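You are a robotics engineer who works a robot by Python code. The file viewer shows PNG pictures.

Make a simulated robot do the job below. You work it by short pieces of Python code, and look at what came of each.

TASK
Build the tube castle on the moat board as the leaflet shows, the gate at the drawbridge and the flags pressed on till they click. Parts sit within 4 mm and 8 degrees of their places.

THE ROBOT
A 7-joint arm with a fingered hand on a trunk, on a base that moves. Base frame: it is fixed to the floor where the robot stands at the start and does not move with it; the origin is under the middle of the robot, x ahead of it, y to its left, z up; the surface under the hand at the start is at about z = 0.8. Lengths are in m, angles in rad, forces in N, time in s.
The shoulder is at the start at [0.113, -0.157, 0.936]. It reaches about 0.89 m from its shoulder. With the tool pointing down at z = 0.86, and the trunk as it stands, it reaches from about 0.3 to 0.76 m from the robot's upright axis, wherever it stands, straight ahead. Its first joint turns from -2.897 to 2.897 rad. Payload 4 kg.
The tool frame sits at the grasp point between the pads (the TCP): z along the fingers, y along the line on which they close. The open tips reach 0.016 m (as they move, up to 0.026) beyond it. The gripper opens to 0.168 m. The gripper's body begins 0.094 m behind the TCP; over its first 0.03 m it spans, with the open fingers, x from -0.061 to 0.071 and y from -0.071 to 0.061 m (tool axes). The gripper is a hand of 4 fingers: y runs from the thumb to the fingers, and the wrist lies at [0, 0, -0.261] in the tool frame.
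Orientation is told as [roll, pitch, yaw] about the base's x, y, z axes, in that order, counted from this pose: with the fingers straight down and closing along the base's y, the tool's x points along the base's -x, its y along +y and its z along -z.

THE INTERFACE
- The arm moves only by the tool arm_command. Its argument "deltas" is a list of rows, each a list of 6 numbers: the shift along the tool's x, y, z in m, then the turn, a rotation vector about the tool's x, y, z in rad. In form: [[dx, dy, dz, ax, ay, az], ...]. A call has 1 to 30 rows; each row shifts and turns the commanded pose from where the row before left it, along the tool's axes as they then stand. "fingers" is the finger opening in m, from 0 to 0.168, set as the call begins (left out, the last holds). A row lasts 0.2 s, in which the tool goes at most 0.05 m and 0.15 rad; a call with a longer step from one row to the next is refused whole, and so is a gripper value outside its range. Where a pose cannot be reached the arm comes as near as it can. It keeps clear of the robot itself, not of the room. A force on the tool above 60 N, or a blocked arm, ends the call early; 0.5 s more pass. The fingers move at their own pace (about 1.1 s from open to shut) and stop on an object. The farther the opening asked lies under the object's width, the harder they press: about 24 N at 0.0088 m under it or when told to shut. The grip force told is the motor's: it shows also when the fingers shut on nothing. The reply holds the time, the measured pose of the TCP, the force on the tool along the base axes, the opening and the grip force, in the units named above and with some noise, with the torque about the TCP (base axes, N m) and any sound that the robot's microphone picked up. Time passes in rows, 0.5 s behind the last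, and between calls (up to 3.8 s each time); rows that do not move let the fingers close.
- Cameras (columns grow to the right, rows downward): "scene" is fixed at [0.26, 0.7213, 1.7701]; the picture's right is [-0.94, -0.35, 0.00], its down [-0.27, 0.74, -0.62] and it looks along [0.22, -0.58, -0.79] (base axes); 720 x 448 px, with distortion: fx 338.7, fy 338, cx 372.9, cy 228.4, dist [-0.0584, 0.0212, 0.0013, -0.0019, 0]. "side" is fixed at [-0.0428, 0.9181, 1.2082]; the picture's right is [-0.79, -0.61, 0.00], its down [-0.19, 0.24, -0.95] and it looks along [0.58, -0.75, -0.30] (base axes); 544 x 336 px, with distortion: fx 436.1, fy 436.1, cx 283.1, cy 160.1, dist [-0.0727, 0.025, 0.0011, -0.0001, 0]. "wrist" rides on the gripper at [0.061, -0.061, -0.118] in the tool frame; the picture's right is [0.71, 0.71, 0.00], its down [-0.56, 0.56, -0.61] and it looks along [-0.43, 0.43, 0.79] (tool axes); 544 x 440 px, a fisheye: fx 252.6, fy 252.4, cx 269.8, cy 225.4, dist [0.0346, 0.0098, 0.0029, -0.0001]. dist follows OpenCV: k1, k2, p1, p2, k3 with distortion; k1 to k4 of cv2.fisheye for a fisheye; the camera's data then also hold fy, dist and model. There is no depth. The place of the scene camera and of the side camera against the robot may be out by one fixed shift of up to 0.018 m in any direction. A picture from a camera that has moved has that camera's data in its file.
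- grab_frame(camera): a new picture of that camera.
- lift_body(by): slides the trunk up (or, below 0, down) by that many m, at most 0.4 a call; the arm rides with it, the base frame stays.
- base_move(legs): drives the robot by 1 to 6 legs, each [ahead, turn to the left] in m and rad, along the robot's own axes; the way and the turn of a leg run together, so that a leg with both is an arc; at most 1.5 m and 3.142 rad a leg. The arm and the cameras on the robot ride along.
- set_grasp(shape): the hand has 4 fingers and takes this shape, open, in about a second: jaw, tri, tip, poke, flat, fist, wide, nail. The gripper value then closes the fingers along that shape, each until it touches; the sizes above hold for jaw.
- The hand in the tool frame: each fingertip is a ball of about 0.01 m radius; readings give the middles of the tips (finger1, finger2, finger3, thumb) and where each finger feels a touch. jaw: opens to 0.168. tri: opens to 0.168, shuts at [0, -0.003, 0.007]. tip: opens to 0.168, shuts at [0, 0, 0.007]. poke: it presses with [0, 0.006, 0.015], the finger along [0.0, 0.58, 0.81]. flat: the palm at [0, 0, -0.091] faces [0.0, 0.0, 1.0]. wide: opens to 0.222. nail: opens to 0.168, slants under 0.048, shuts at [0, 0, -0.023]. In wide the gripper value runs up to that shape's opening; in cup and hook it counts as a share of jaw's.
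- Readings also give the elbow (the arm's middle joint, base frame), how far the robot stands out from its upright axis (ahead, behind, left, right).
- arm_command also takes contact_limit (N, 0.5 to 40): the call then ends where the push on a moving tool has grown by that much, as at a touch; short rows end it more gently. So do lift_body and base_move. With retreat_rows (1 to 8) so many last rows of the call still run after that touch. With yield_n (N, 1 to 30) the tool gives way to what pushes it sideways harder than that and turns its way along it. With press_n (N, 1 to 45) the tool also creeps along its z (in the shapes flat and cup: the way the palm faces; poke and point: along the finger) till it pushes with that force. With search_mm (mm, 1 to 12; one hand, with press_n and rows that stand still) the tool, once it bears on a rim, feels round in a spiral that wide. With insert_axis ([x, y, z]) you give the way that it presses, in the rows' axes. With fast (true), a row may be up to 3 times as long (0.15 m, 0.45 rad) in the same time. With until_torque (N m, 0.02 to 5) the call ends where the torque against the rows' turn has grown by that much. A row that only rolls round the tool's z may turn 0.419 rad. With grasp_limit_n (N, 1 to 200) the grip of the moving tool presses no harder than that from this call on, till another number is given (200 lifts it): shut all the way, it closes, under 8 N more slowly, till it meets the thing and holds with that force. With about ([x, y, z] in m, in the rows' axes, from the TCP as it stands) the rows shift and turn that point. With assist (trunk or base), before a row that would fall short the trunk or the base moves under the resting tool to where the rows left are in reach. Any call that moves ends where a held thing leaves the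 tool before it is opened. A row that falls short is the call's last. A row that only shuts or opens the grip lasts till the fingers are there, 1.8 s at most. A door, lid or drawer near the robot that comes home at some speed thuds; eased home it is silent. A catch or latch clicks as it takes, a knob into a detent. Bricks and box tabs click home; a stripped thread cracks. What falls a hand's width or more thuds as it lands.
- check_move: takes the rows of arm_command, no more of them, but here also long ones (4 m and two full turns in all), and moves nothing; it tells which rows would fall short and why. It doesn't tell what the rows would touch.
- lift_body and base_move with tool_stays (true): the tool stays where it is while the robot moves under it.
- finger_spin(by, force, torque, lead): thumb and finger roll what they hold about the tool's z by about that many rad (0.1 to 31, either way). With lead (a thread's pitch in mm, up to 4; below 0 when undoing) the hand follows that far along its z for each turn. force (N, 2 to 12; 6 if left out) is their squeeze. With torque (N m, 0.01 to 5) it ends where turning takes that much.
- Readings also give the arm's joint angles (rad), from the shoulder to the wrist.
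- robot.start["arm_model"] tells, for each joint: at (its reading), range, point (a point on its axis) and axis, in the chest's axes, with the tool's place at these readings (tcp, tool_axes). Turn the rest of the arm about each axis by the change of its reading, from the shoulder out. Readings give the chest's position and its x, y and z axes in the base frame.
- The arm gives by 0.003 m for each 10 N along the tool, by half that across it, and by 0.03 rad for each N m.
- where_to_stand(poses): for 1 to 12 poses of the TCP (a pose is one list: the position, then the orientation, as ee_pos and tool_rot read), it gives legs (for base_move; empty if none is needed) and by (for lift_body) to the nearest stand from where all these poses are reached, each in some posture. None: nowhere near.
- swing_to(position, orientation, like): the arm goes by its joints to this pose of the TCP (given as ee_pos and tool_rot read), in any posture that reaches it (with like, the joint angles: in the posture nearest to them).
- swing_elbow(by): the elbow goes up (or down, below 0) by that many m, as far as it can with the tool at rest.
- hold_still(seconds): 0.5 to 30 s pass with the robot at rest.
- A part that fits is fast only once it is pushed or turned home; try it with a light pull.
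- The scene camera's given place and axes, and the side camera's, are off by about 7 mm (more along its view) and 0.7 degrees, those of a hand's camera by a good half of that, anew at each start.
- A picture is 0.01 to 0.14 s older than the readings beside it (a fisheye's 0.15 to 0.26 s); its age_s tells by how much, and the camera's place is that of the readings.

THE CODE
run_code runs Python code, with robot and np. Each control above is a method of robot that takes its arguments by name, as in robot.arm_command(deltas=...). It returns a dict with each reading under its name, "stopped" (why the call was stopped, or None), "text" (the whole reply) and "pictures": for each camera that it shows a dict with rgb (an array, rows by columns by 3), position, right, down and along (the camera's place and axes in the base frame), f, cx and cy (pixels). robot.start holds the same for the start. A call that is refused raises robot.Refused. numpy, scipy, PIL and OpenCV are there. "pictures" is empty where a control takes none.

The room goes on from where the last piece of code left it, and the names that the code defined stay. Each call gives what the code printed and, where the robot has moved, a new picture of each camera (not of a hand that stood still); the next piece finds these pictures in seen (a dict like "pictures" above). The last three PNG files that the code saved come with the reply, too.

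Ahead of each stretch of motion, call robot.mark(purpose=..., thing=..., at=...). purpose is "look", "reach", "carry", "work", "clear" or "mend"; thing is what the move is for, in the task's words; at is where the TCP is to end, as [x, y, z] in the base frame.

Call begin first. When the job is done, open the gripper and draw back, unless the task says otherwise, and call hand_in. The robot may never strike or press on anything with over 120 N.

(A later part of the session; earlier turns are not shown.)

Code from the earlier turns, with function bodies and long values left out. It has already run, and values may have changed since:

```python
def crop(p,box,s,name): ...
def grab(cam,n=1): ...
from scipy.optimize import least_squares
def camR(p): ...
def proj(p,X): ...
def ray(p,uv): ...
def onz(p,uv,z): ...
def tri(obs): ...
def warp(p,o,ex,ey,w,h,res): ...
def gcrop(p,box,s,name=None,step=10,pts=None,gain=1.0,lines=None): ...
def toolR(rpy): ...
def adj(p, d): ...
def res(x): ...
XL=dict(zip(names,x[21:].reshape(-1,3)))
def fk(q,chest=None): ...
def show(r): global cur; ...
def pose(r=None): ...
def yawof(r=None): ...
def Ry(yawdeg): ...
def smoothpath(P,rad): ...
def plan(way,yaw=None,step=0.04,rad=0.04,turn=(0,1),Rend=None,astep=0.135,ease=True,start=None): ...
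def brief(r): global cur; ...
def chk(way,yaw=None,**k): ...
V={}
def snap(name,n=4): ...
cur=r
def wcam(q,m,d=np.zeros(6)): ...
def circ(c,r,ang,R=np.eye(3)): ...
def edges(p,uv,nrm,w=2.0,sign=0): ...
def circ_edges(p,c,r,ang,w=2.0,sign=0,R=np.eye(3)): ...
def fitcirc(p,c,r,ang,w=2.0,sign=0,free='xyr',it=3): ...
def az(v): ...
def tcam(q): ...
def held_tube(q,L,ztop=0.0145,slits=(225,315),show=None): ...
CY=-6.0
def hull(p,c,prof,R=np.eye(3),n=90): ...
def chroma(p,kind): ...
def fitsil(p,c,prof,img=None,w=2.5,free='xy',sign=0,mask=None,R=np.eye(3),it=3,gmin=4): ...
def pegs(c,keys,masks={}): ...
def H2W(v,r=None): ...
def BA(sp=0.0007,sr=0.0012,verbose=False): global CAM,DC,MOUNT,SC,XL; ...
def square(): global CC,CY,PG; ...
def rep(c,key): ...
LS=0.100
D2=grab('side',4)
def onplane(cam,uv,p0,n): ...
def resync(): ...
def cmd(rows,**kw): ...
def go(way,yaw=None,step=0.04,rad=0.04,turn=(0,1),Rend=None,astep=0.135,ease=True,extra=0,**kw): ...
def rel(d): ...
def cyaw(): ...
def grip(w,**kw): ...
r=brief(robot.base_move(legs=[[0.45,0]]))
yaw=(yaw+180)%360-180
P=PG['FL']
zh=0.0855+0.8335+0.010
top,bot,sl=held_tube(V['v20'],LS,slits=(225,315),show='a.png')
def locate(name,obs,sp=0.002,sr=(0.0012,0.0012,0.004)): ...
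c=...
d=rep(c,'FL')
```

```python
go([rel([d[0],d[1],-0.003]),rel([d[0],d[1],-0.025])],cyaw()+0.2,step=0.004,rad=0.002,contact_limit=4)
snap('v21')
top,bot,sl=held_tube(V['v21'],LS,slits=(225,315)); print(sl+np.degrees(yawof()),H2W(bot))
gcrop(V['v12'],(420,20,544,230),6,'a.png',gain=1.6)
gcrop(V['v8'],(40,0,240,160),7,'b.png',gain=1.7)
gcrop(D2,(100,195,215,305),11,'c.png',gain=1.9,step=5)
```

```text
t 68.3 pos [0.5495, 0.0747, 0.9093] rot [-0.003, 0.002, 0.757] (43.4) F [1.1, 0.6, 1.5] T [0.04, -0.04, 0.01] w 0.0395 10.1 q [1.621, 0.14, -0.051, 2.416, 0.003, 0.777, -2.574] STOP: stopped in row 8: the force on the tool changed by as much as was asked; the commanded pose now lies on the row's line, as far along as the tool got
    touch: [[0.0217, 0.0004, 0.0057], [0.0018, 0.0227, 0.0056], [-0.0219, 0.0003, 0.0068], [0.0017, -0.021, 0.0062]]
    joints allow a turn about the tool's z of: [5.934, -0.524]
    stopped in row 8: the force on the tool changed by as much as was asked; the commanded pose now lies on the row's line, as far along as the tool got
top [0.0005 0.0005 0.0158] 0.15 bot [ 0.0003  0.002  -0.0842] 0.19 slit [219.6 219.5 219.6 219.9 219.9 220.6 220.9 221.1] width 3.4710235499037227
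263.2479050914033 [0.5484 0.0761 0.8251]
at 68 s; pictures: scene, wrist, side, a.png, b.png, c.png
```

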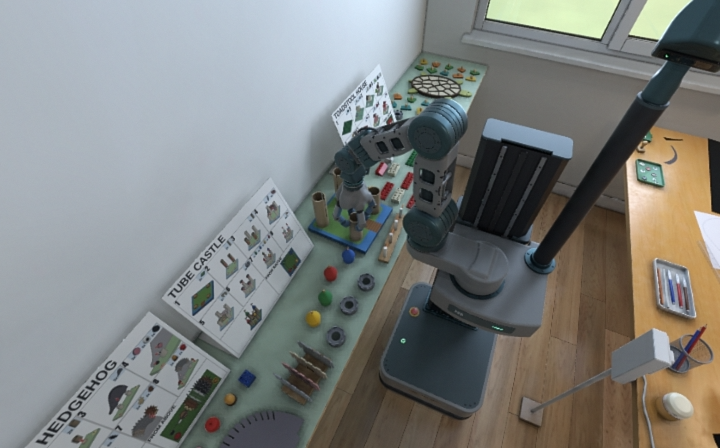

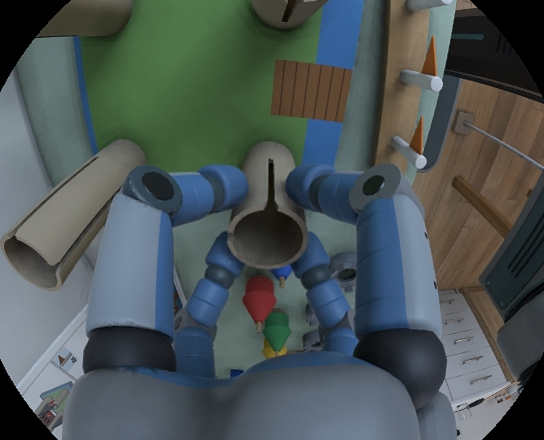

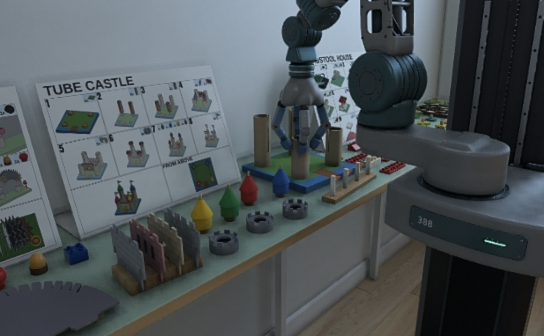

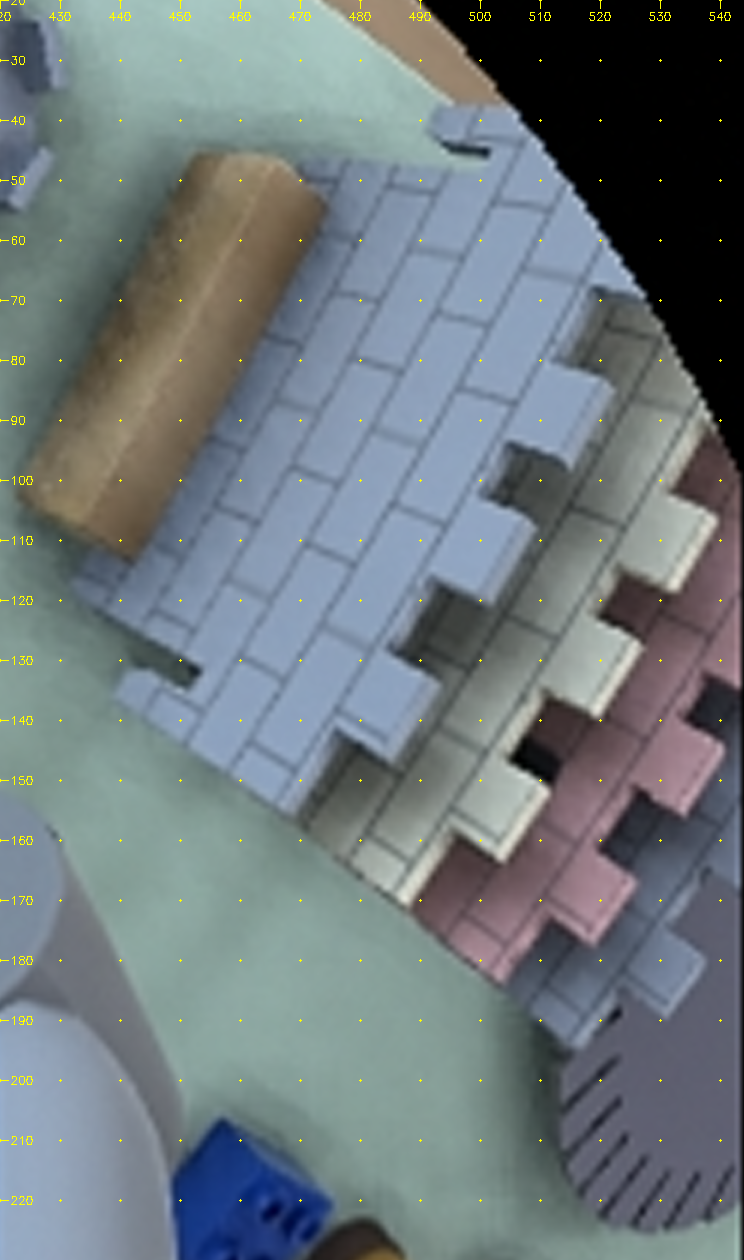

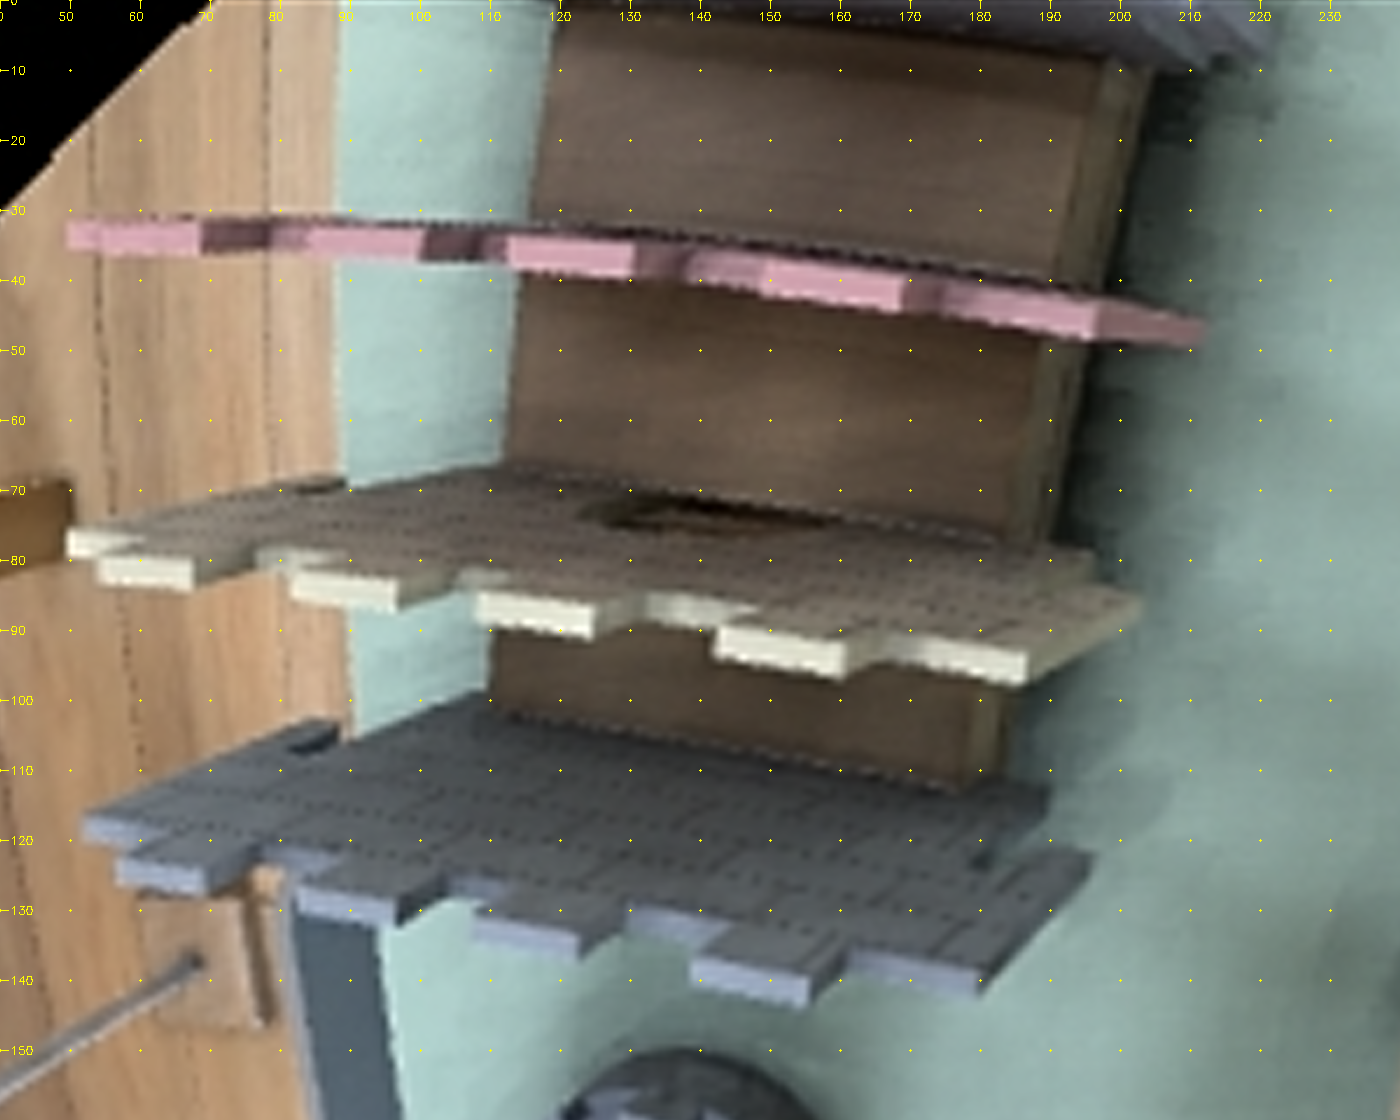

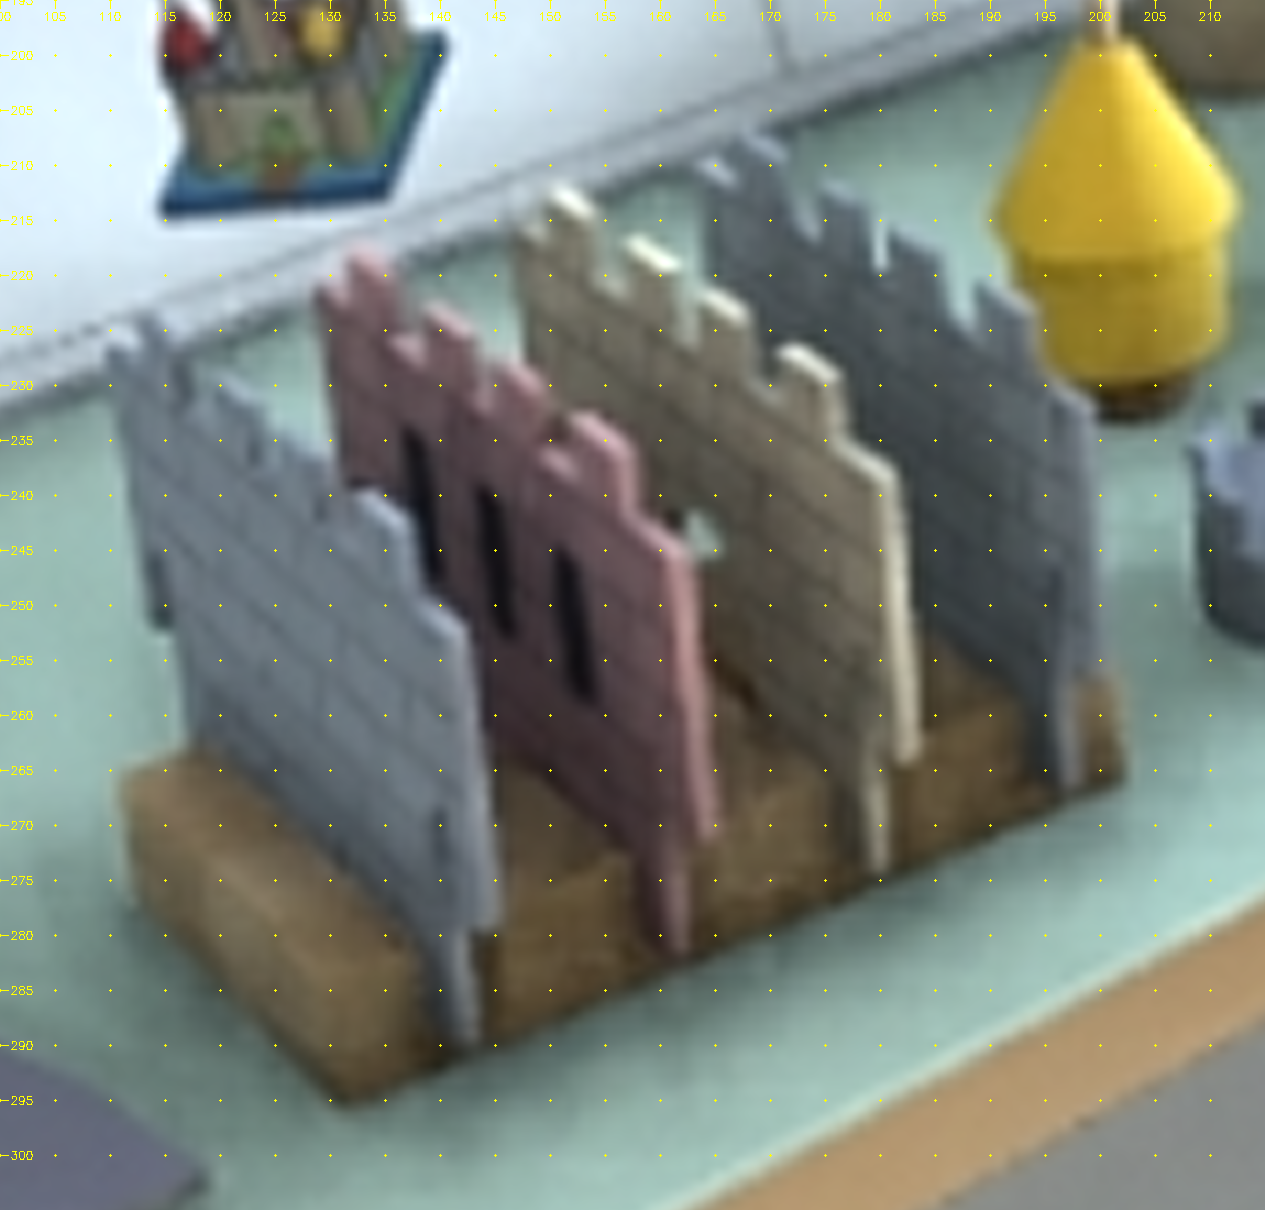

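```python
gcrop(V['v21'],(230,40,460,190),6,'a.png',gain=1.3)
gcrop(V['v16'],(90,20,320,170),6,'b.png',gain=1.3)
```

```text
at 68 s; pictures: a.png, b.png
```

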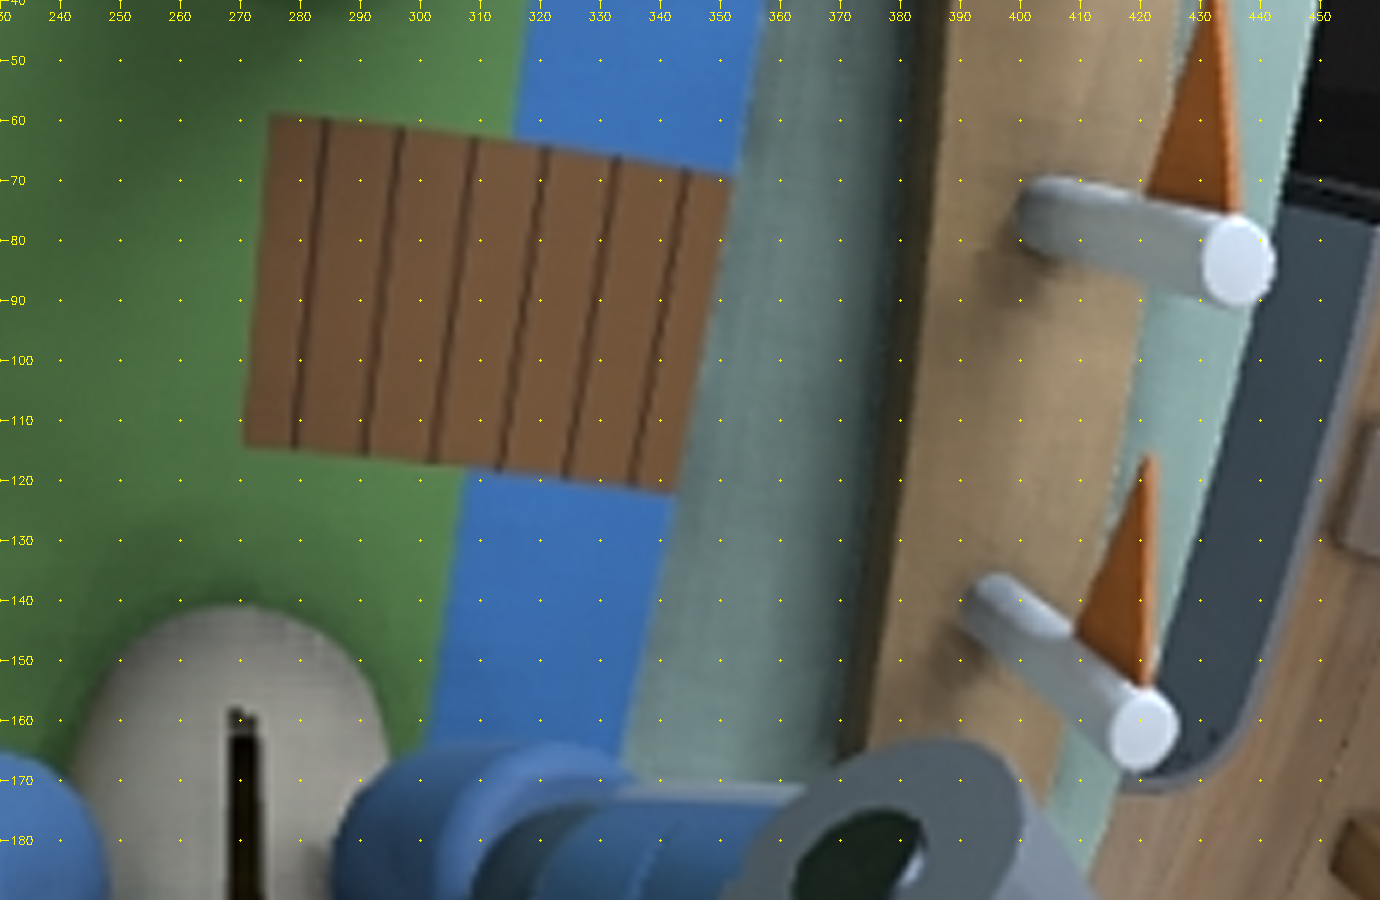

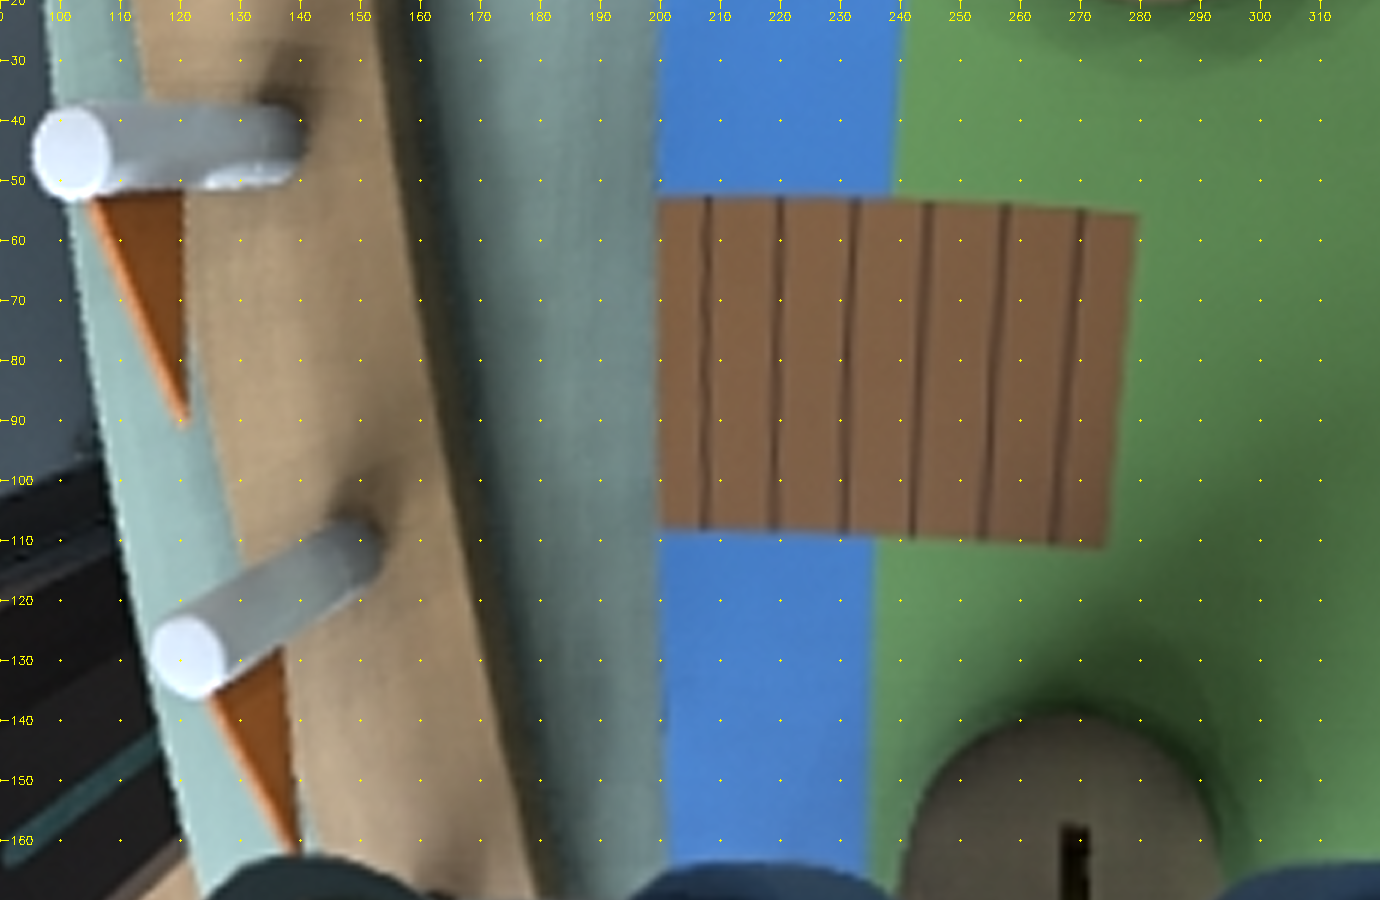

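```python
c=locate('v21',dict(dBR=(275.2,58.7),dFR=(352.4,69.3),dFL=(342.6,122.4),dBL=(270.3,114.3),f2=(436.3,83.5),f3=(420.6,161.3))); d=rep(c,'FL')
c=locate('v16',dict(dFL=(199.6,53),dBL=(279.8,55.6),dBR=(274.5,111.6),dFR=(200,108),f3=(102,45.4),f2=(121.4,129.3)))
top,bot,sl=held_tube(V['v16'],LS,slits=(225,135)); d=rep(c,'FR')
c8=wcam(V['v8'],MOUNT); c12=CAM['v12']; c7=wcam(V['v7'],MOUNT)
for n,ob in dict(w1B=[(c8,(180,140.5)),(c12,(468.5,155.7)),(DC,(163.8,209.7))],w1F=[(c8,(52,118)),(DC,(198.7,231.7))],w2B=[(c8,(186.5,95.5)),(c12,(488,170.5)),(DC,(146.8,215.6))],w2F=[(c8,(49.7,77.5)),(DC,(180.5,238))],w3B=[(c8,(196.7,46)),(c12,(503.5,183.5)),(DC,(129,221))],w3F=[(c8,(49.7,33.5)),(DC,(161.5,245))],w4B=[(c7,(223.8,10)),(c12,(516,194.5)),(DC,(110,226.5))],w4F=[(SC,(310.5,398.5)),(DC,(141.7,252))]).items():
    X,e=tri(ob); XL[n]=X; print(n,X,e)
for i in '1234': a,b=XL['w%sB'%i],XL['w%sF'%i]; print(i,(a+b)/2,np.linalg.norm(a-b),az(a-b))
a,b=XL['w1B'],XL['w1F']; e=(a-b)*[1,1,0];e/=np.linalg.norm(e);n=np.array([-e[1],e[0],0]);m=(a+b)/2-n*0.0013
for nm,u in dict(tabtop=(467.5,155),hookbot_o=(438.7,136),hookbot_i=(441.8,131.3),slot_o=(451,134.8),slot_i=(454,131.3),body=(432,117),mer_a=(484.5,147),mer_b=(492.5,134),mer_c=(500.5,120.5),mer_d=(508,107.5),mer_e=(514.5,98),hookF_o=(495,37.8),hookF_i=(491.5,42.3),slotF=(501.5,44.5)).items():
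    X=onplane(c12,u,m,n); print(nm,round((X-m)@e,4),round(X[2],4))
for nm,u in dict(bodybot=(196.8,266.8),hookbot=(199.3,256.8)).items():
    X=onplane(DC,u,m,n); print(nm,round((X-m)@e,4),round(X[2],4))
print('thick',np.linalg.norm(onz(c8,(150.5,89.6),0.894)-onz(c8,(150.1,94.9),0.894)))
for v,u in(('v6',(269,140.7)),('v16',(269,157.7))):
    cc=tcam(V[v]); print('slit foot',onplane(cc,u,np.array([-0.0156,-0.0156,0]),np.array([.707,.707,0])))
```

```text
v21 corr [ 0.0013 -0.0008 -0.0012  0.0001 -0.      0.0011] res [ 0.  -0.  -0.1  0.2 -0.2 -0.1  0.3 -0.  -0.1 -0.4  0.1  0.4]
bottom [0.5497 0.0753 0.8239] top [0.5508 0.0747 0.9239] peg [0.5493 0.0753 0.8348] slit az 263.3109422243225
v16 corr [ 0.0012 -0.001  -0.0003  0.0001  0.      0.0014] res [ 0.3 -0.4 -0.2  0.  -0.1  0.  -0.   0.  -0.1  0.   0.2  0.2]
top [0.0011 0.0008 0.0155] 0.08 bot [ 0.0006 -0.0007 -0.0845] 0.16 slit [220.9 220.6 220.6 220.5 220.4 220.4 220.2 220.1] width 3.0488720370775946
bottom [ 0.5352 -0.0591  0.8228] top [ 0.5358 -0.0606  0.9228] peg [ 0.5349 -0.0586  0.8348] slit az 84.09903376370919
w1B [0.5464 0.4894 0.883 ] [1.2, 1.0, 0.5]
w1F [0.436  0.5072 0.8822] [0.6, 0.6]
w2B [0.5514 0.5213 0.8825] [1.3, 1.3, 0.6]
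w2F [0.4418 0.5389 0.8826] [0.6, 0.6]
w3B [0.557  0.5528 0.8825] [1.4, 1.3, 0.5]
w3F [0.447  0.5706 0.8826] [0.5, 0.5]
w4B [0.5623 0.584  0.8827] [1.2, 1.2, 0.2]
w4F [0.4474 0.6039 0.8859] [0.1, 0.1]
1 [0.4912 0.4983 0.8826] 0.11187206277948995 350.8225161785394
2 [0.4966 0.5301 0.8825] 0.11104079117235503 350.8694891414301
3 [0.502  0.5617 0.8825] 0.11137706533722878 350.8187427589663
4 [0.5049 0.594  0.8843] 0.11667091134483024 350.17855843153563
tabtop 0.055 0.8834
hookbot_o 0.0551 0.8376
hookbot_i 0.0495 0.838
slot_o 0.0479 0.8521
slot_i 0.0437 0.8532
body 0.0416 0.8125
mer_a 0.0418 0.8944
mer_b 0.0296 0.8943
mer_c 0.017 0.8941
mer_d 0.005 0.894
mer_e -0.0041 0.895
hookF_o -0.0557 0.8414
hookF_i -0.0505 0.8397
slotF -0.0492 0.8532
bodybot -0.0408 0.8119
hookbot -0.051 0.8352
thick 0.0033524520796732785
slit foot [-0.0165 -0.0147 -0.0804]
slit foot [-0.0164 -0.0148 -0.0437]
at 68 s; pictures: none, as the robot has not moved
```

```python
robot.mark(purpose='clear',thing='short tube',at=[0.549,0.075,0.97])
grip(0.07)
robot.mark(purpose='reach',thing='grey wall',at=[0.5074,0.5933,0.89])
go([rel([0,0,0.06]),[0.53,0.16,0.98],[0.5074,0.57,0.97],[0.5074,0.5933,0.925]],-54.2,turn=(0.12,0.9),extra=1)
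snap('w0')
gcrop(V['w0'],(150,30,390,290),5,'a.png',gain=1.4)
```

```text
t 69.4 pos [0.5491, 0.0743, 0.909] rot [-0.003, 0.004, 0.757] (43.4) F [0.3, -0.4, 0.5] T [-0.01, 0.03, 0.01] w 0.0697 0.1 q [1.621, 0.14, -0.049, 2.416, 0.005, 0.775, -2.576] STOP: None
    mean force: [0.07, 0.63, 0.35]
    joints allow a turn about the tool's z of: [5.934, -0.524]
t 73.4 pos [0.5061, 0.5915, 0.9234] rot [0.0, -0.002, -0.944] (-54.1) F [0.5, 0.6, 0.7] T [-0.03, 0.01, 0.02] w 0.0698 0.2 q [0.438, 0.272, 0.452, 1.679, 0.007, 1.011, 0.175] STOP: None
    joints allow a turn about the tool's z of: [2.967, -3.316]
at 73 s; pictures: scene, wrist, side, a.png
```

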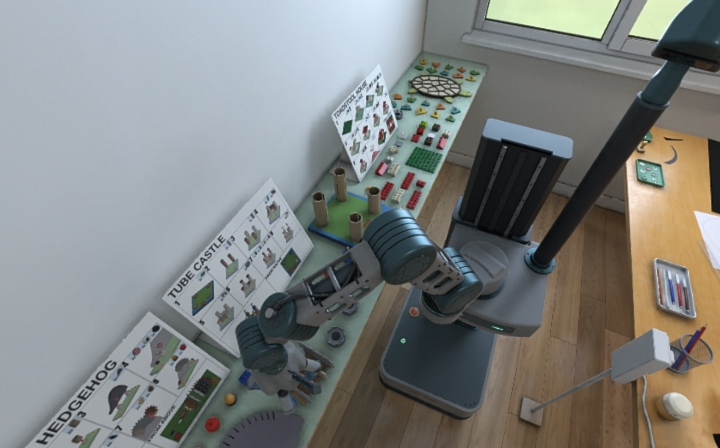

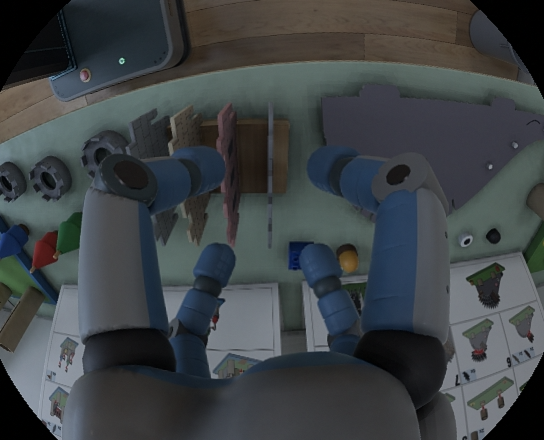

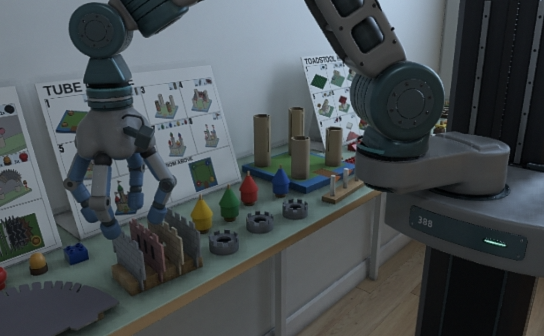

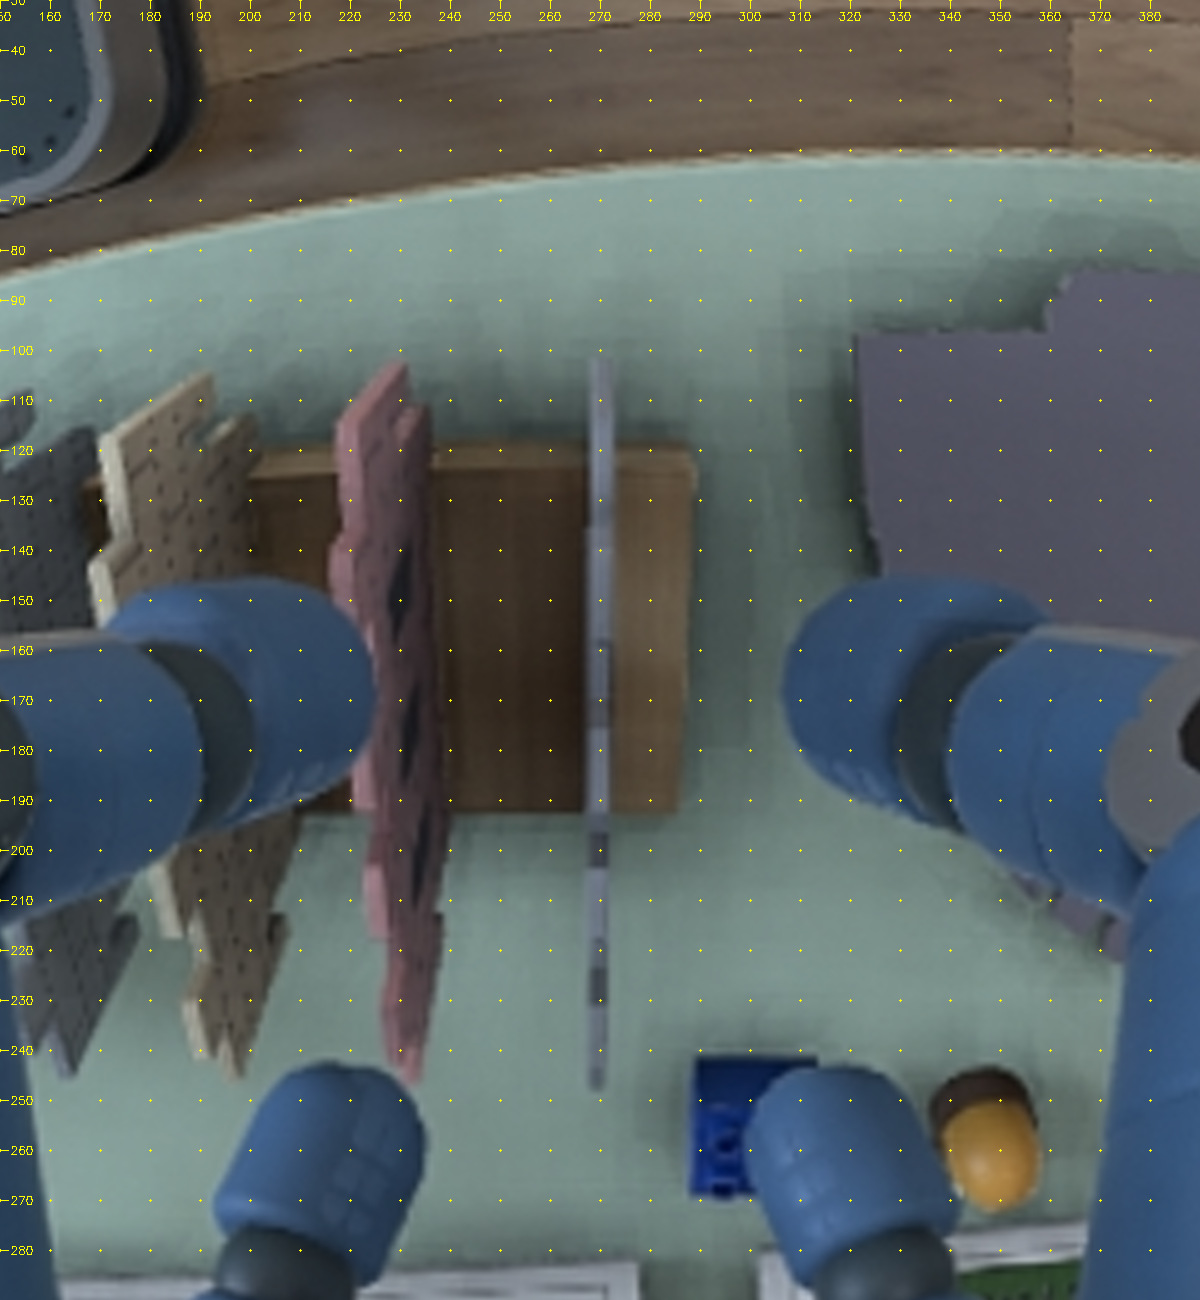

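```python
ZW=0.8828; ZM=0.8943
def wallfit(name,picks):
    c=wcam(V[name],MOUNT); P=np.array([onz(c,u,z) for u,s,z in picks]); S=np.array([s for u,s,z in picks])
    A=np.c_[np.ones(len(S)),S]; co=np.linalg.lstsq(A,P[:,:2],rcond=None)[0]
    print('centre',co[0],'dir',az(co[1]),'scale',np.linalg.norm(co[1]),'res',np.round((A@co-P[:,:2])*1000,1).tolist()); return co[0],(az(co[1])+180)%360-180
wc,wd=wallfit('w0',[((269.8,135.3),-0.042,ZM),((269.7,158),-0.030,ZM),((269.6,175.5),-0.017,ZM),((269.5,203.7),0.005,ZM),((269.5,231),0.030,ZM),((269.4,247.7),0.0553,ZW)])
print(proj(tcam(V['w0']),[[0,0,-0.007],[0,0,-0.03]]), np.array(cur['fingertips']).mean(0))
```

```text
centre [0.5077 0.5928] dir 350.79063934983105 scale 1.0241570000112978 res [[1.2, -0.2], [-1.4, 0.2], [-0.4, 0.1], [0.2, 0.0], [1.2, -0.2], [-0.7, 0.1]]
[[267.1058 214.625 ]
 [267.2887 195.2455]] [ 0.0003 -0.0001  0.0067]
at 73 s; pictures: none, as the robot has not moved
```

```python
def dto(X): return np.array(X,float)-pose()[0]
d=dto([wc[0],wc[1]+0.0003,0.8903])
go([rel([d[0],d[1],-0.008]),rel(d)],cyaw()+(wd-45-np.degrees(yawof())),step=0.006,rad=0.003,turn=(0,0.3),fingers=0.02,contact_limit=3,extra=1)
print(cur['fingertips'])
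snap('w1')
gcrop(V['w1'],(170,80,370,320),5,'a.png',gain=1.6)
gcrop(grab('side',4),(60,140,220,310),7,'b.png',gain=1.8)
```

```text
t 75.4 pos [0.5079, 0.5944, 0.8901] rot [0.001, -0.002, -0.944] (-54.1) F [-0.1, -0.1, 0.2] T [-0.01, -0.02, 0.02] w 0.0191 0.0 q [0.438, 0.276, 0.518, 1.702, 0.005, 0.922, 0.173] STOP: None
    joints allow a turn about the tool's z of: [2.967, -3.316]
[[0.0186, -0.0002, 0.0071], [0.0003, 0.0189, 0.0071], [-0.0198, 0.0005, 0.007], [0.0002, -0.018, 0.0075]]
at 75 s; pictures: scene, wrist, side, a.png, b.png
```

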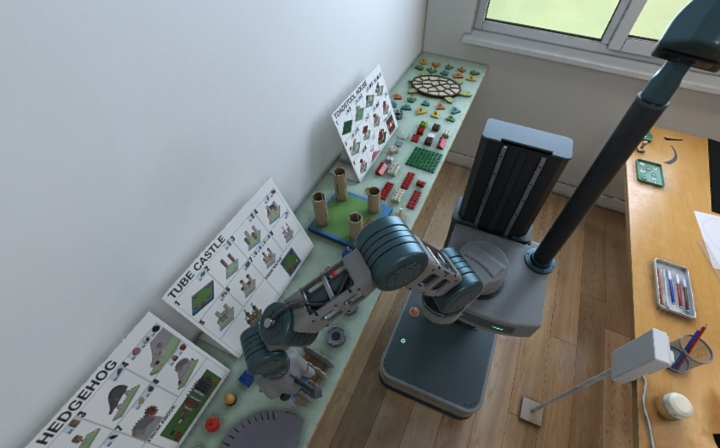

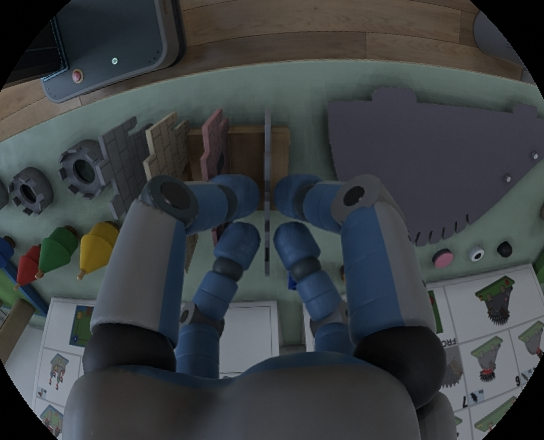

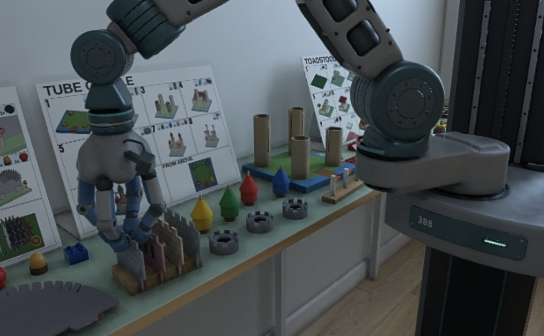

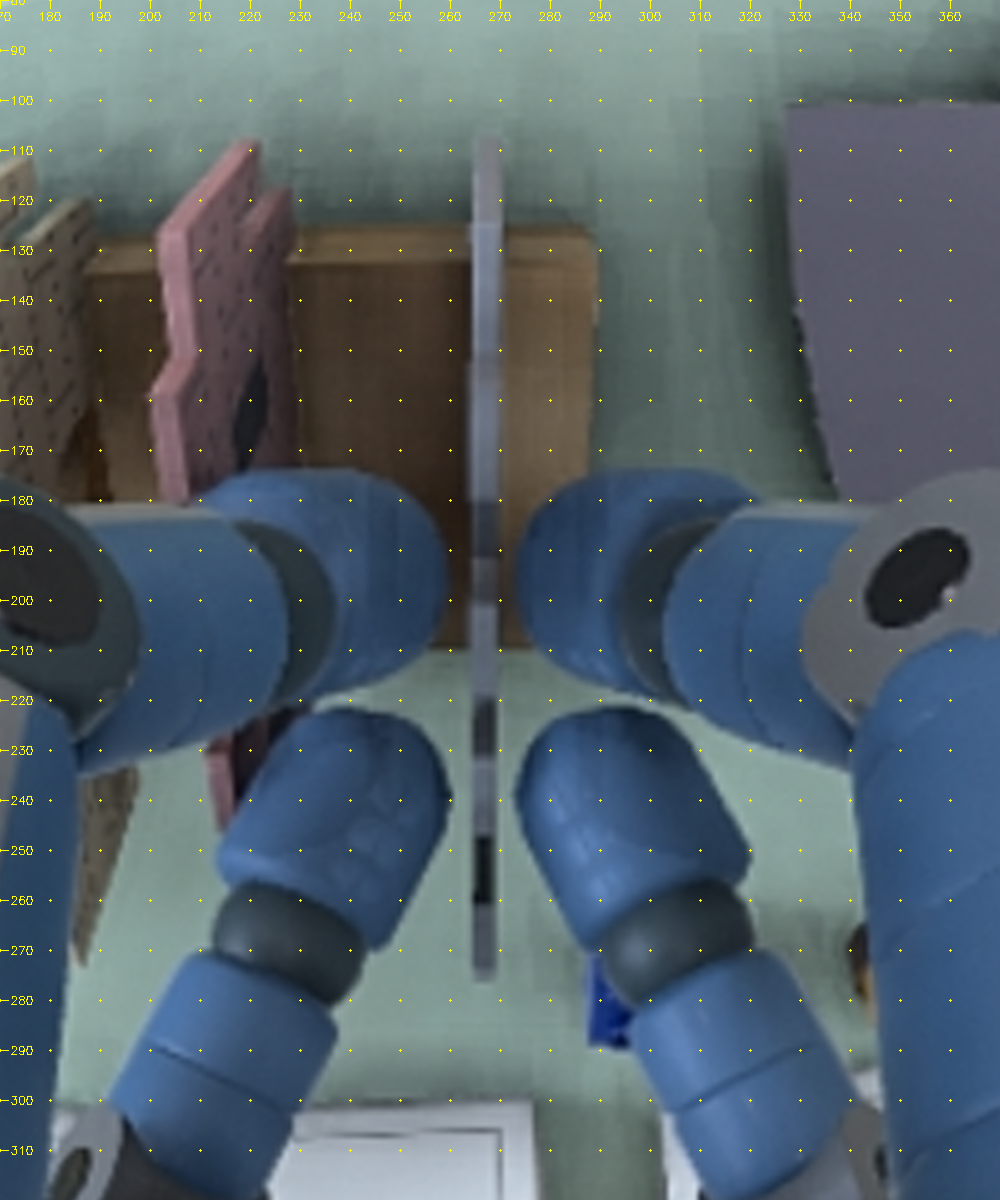

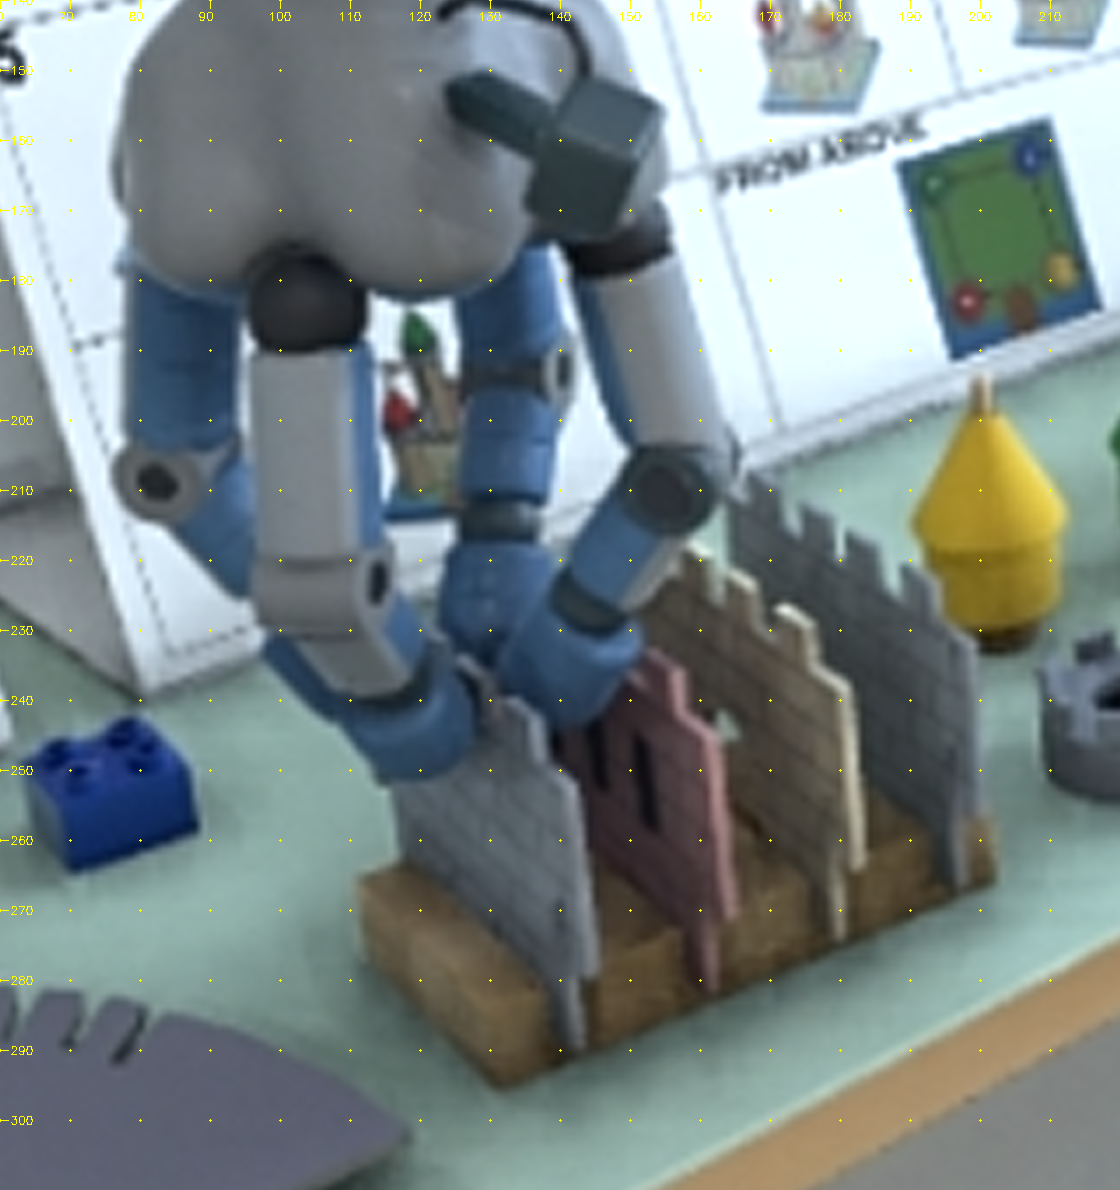

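```python
grip(0.0,grasp_limit_n=12)
print(cur['fingertips'])
snap('w2')
gcrop(V['w2'],(170,80,370,320),5,'a.png',gain=1.6)
gcrop(grab('side',4),(60,140,220,310),7,'b.png',gain=1.8)
```

```text
t 76.7 pos [0.508, 0.5943, 0.89] rot [0.001, -0.002, -0.944] (-54.1) F [-0.7, -0.2, -0.1] T [-0.01, 0.01, 0.01] w 0.0067 12.1 q [0.438, 0.276, 0.518, 1.702, 0.005, 0.92, 0.173] STOP: None
    mean force: [-0.02, -0.01, 0.26]
    touch: [[0.0067, -0.004, 0.0061], [-0.0042, 0.0075, 0.006], [-0.0076, 0.0031, 0.0056], [0.0036, -0.007, 0.0065]]
    joints allow a turn about the tool's z of: [2.967, -3.316]
[[0.0114, 0.0002, 0.0074], [0.0002, 0.0122, 0.0055], [-0.0124, 0.0001, 0.0057], [0.0001, -0.0123, 0.0065]]
at 77 s; pictures: scene, wrist, side, a.png, b.png
```

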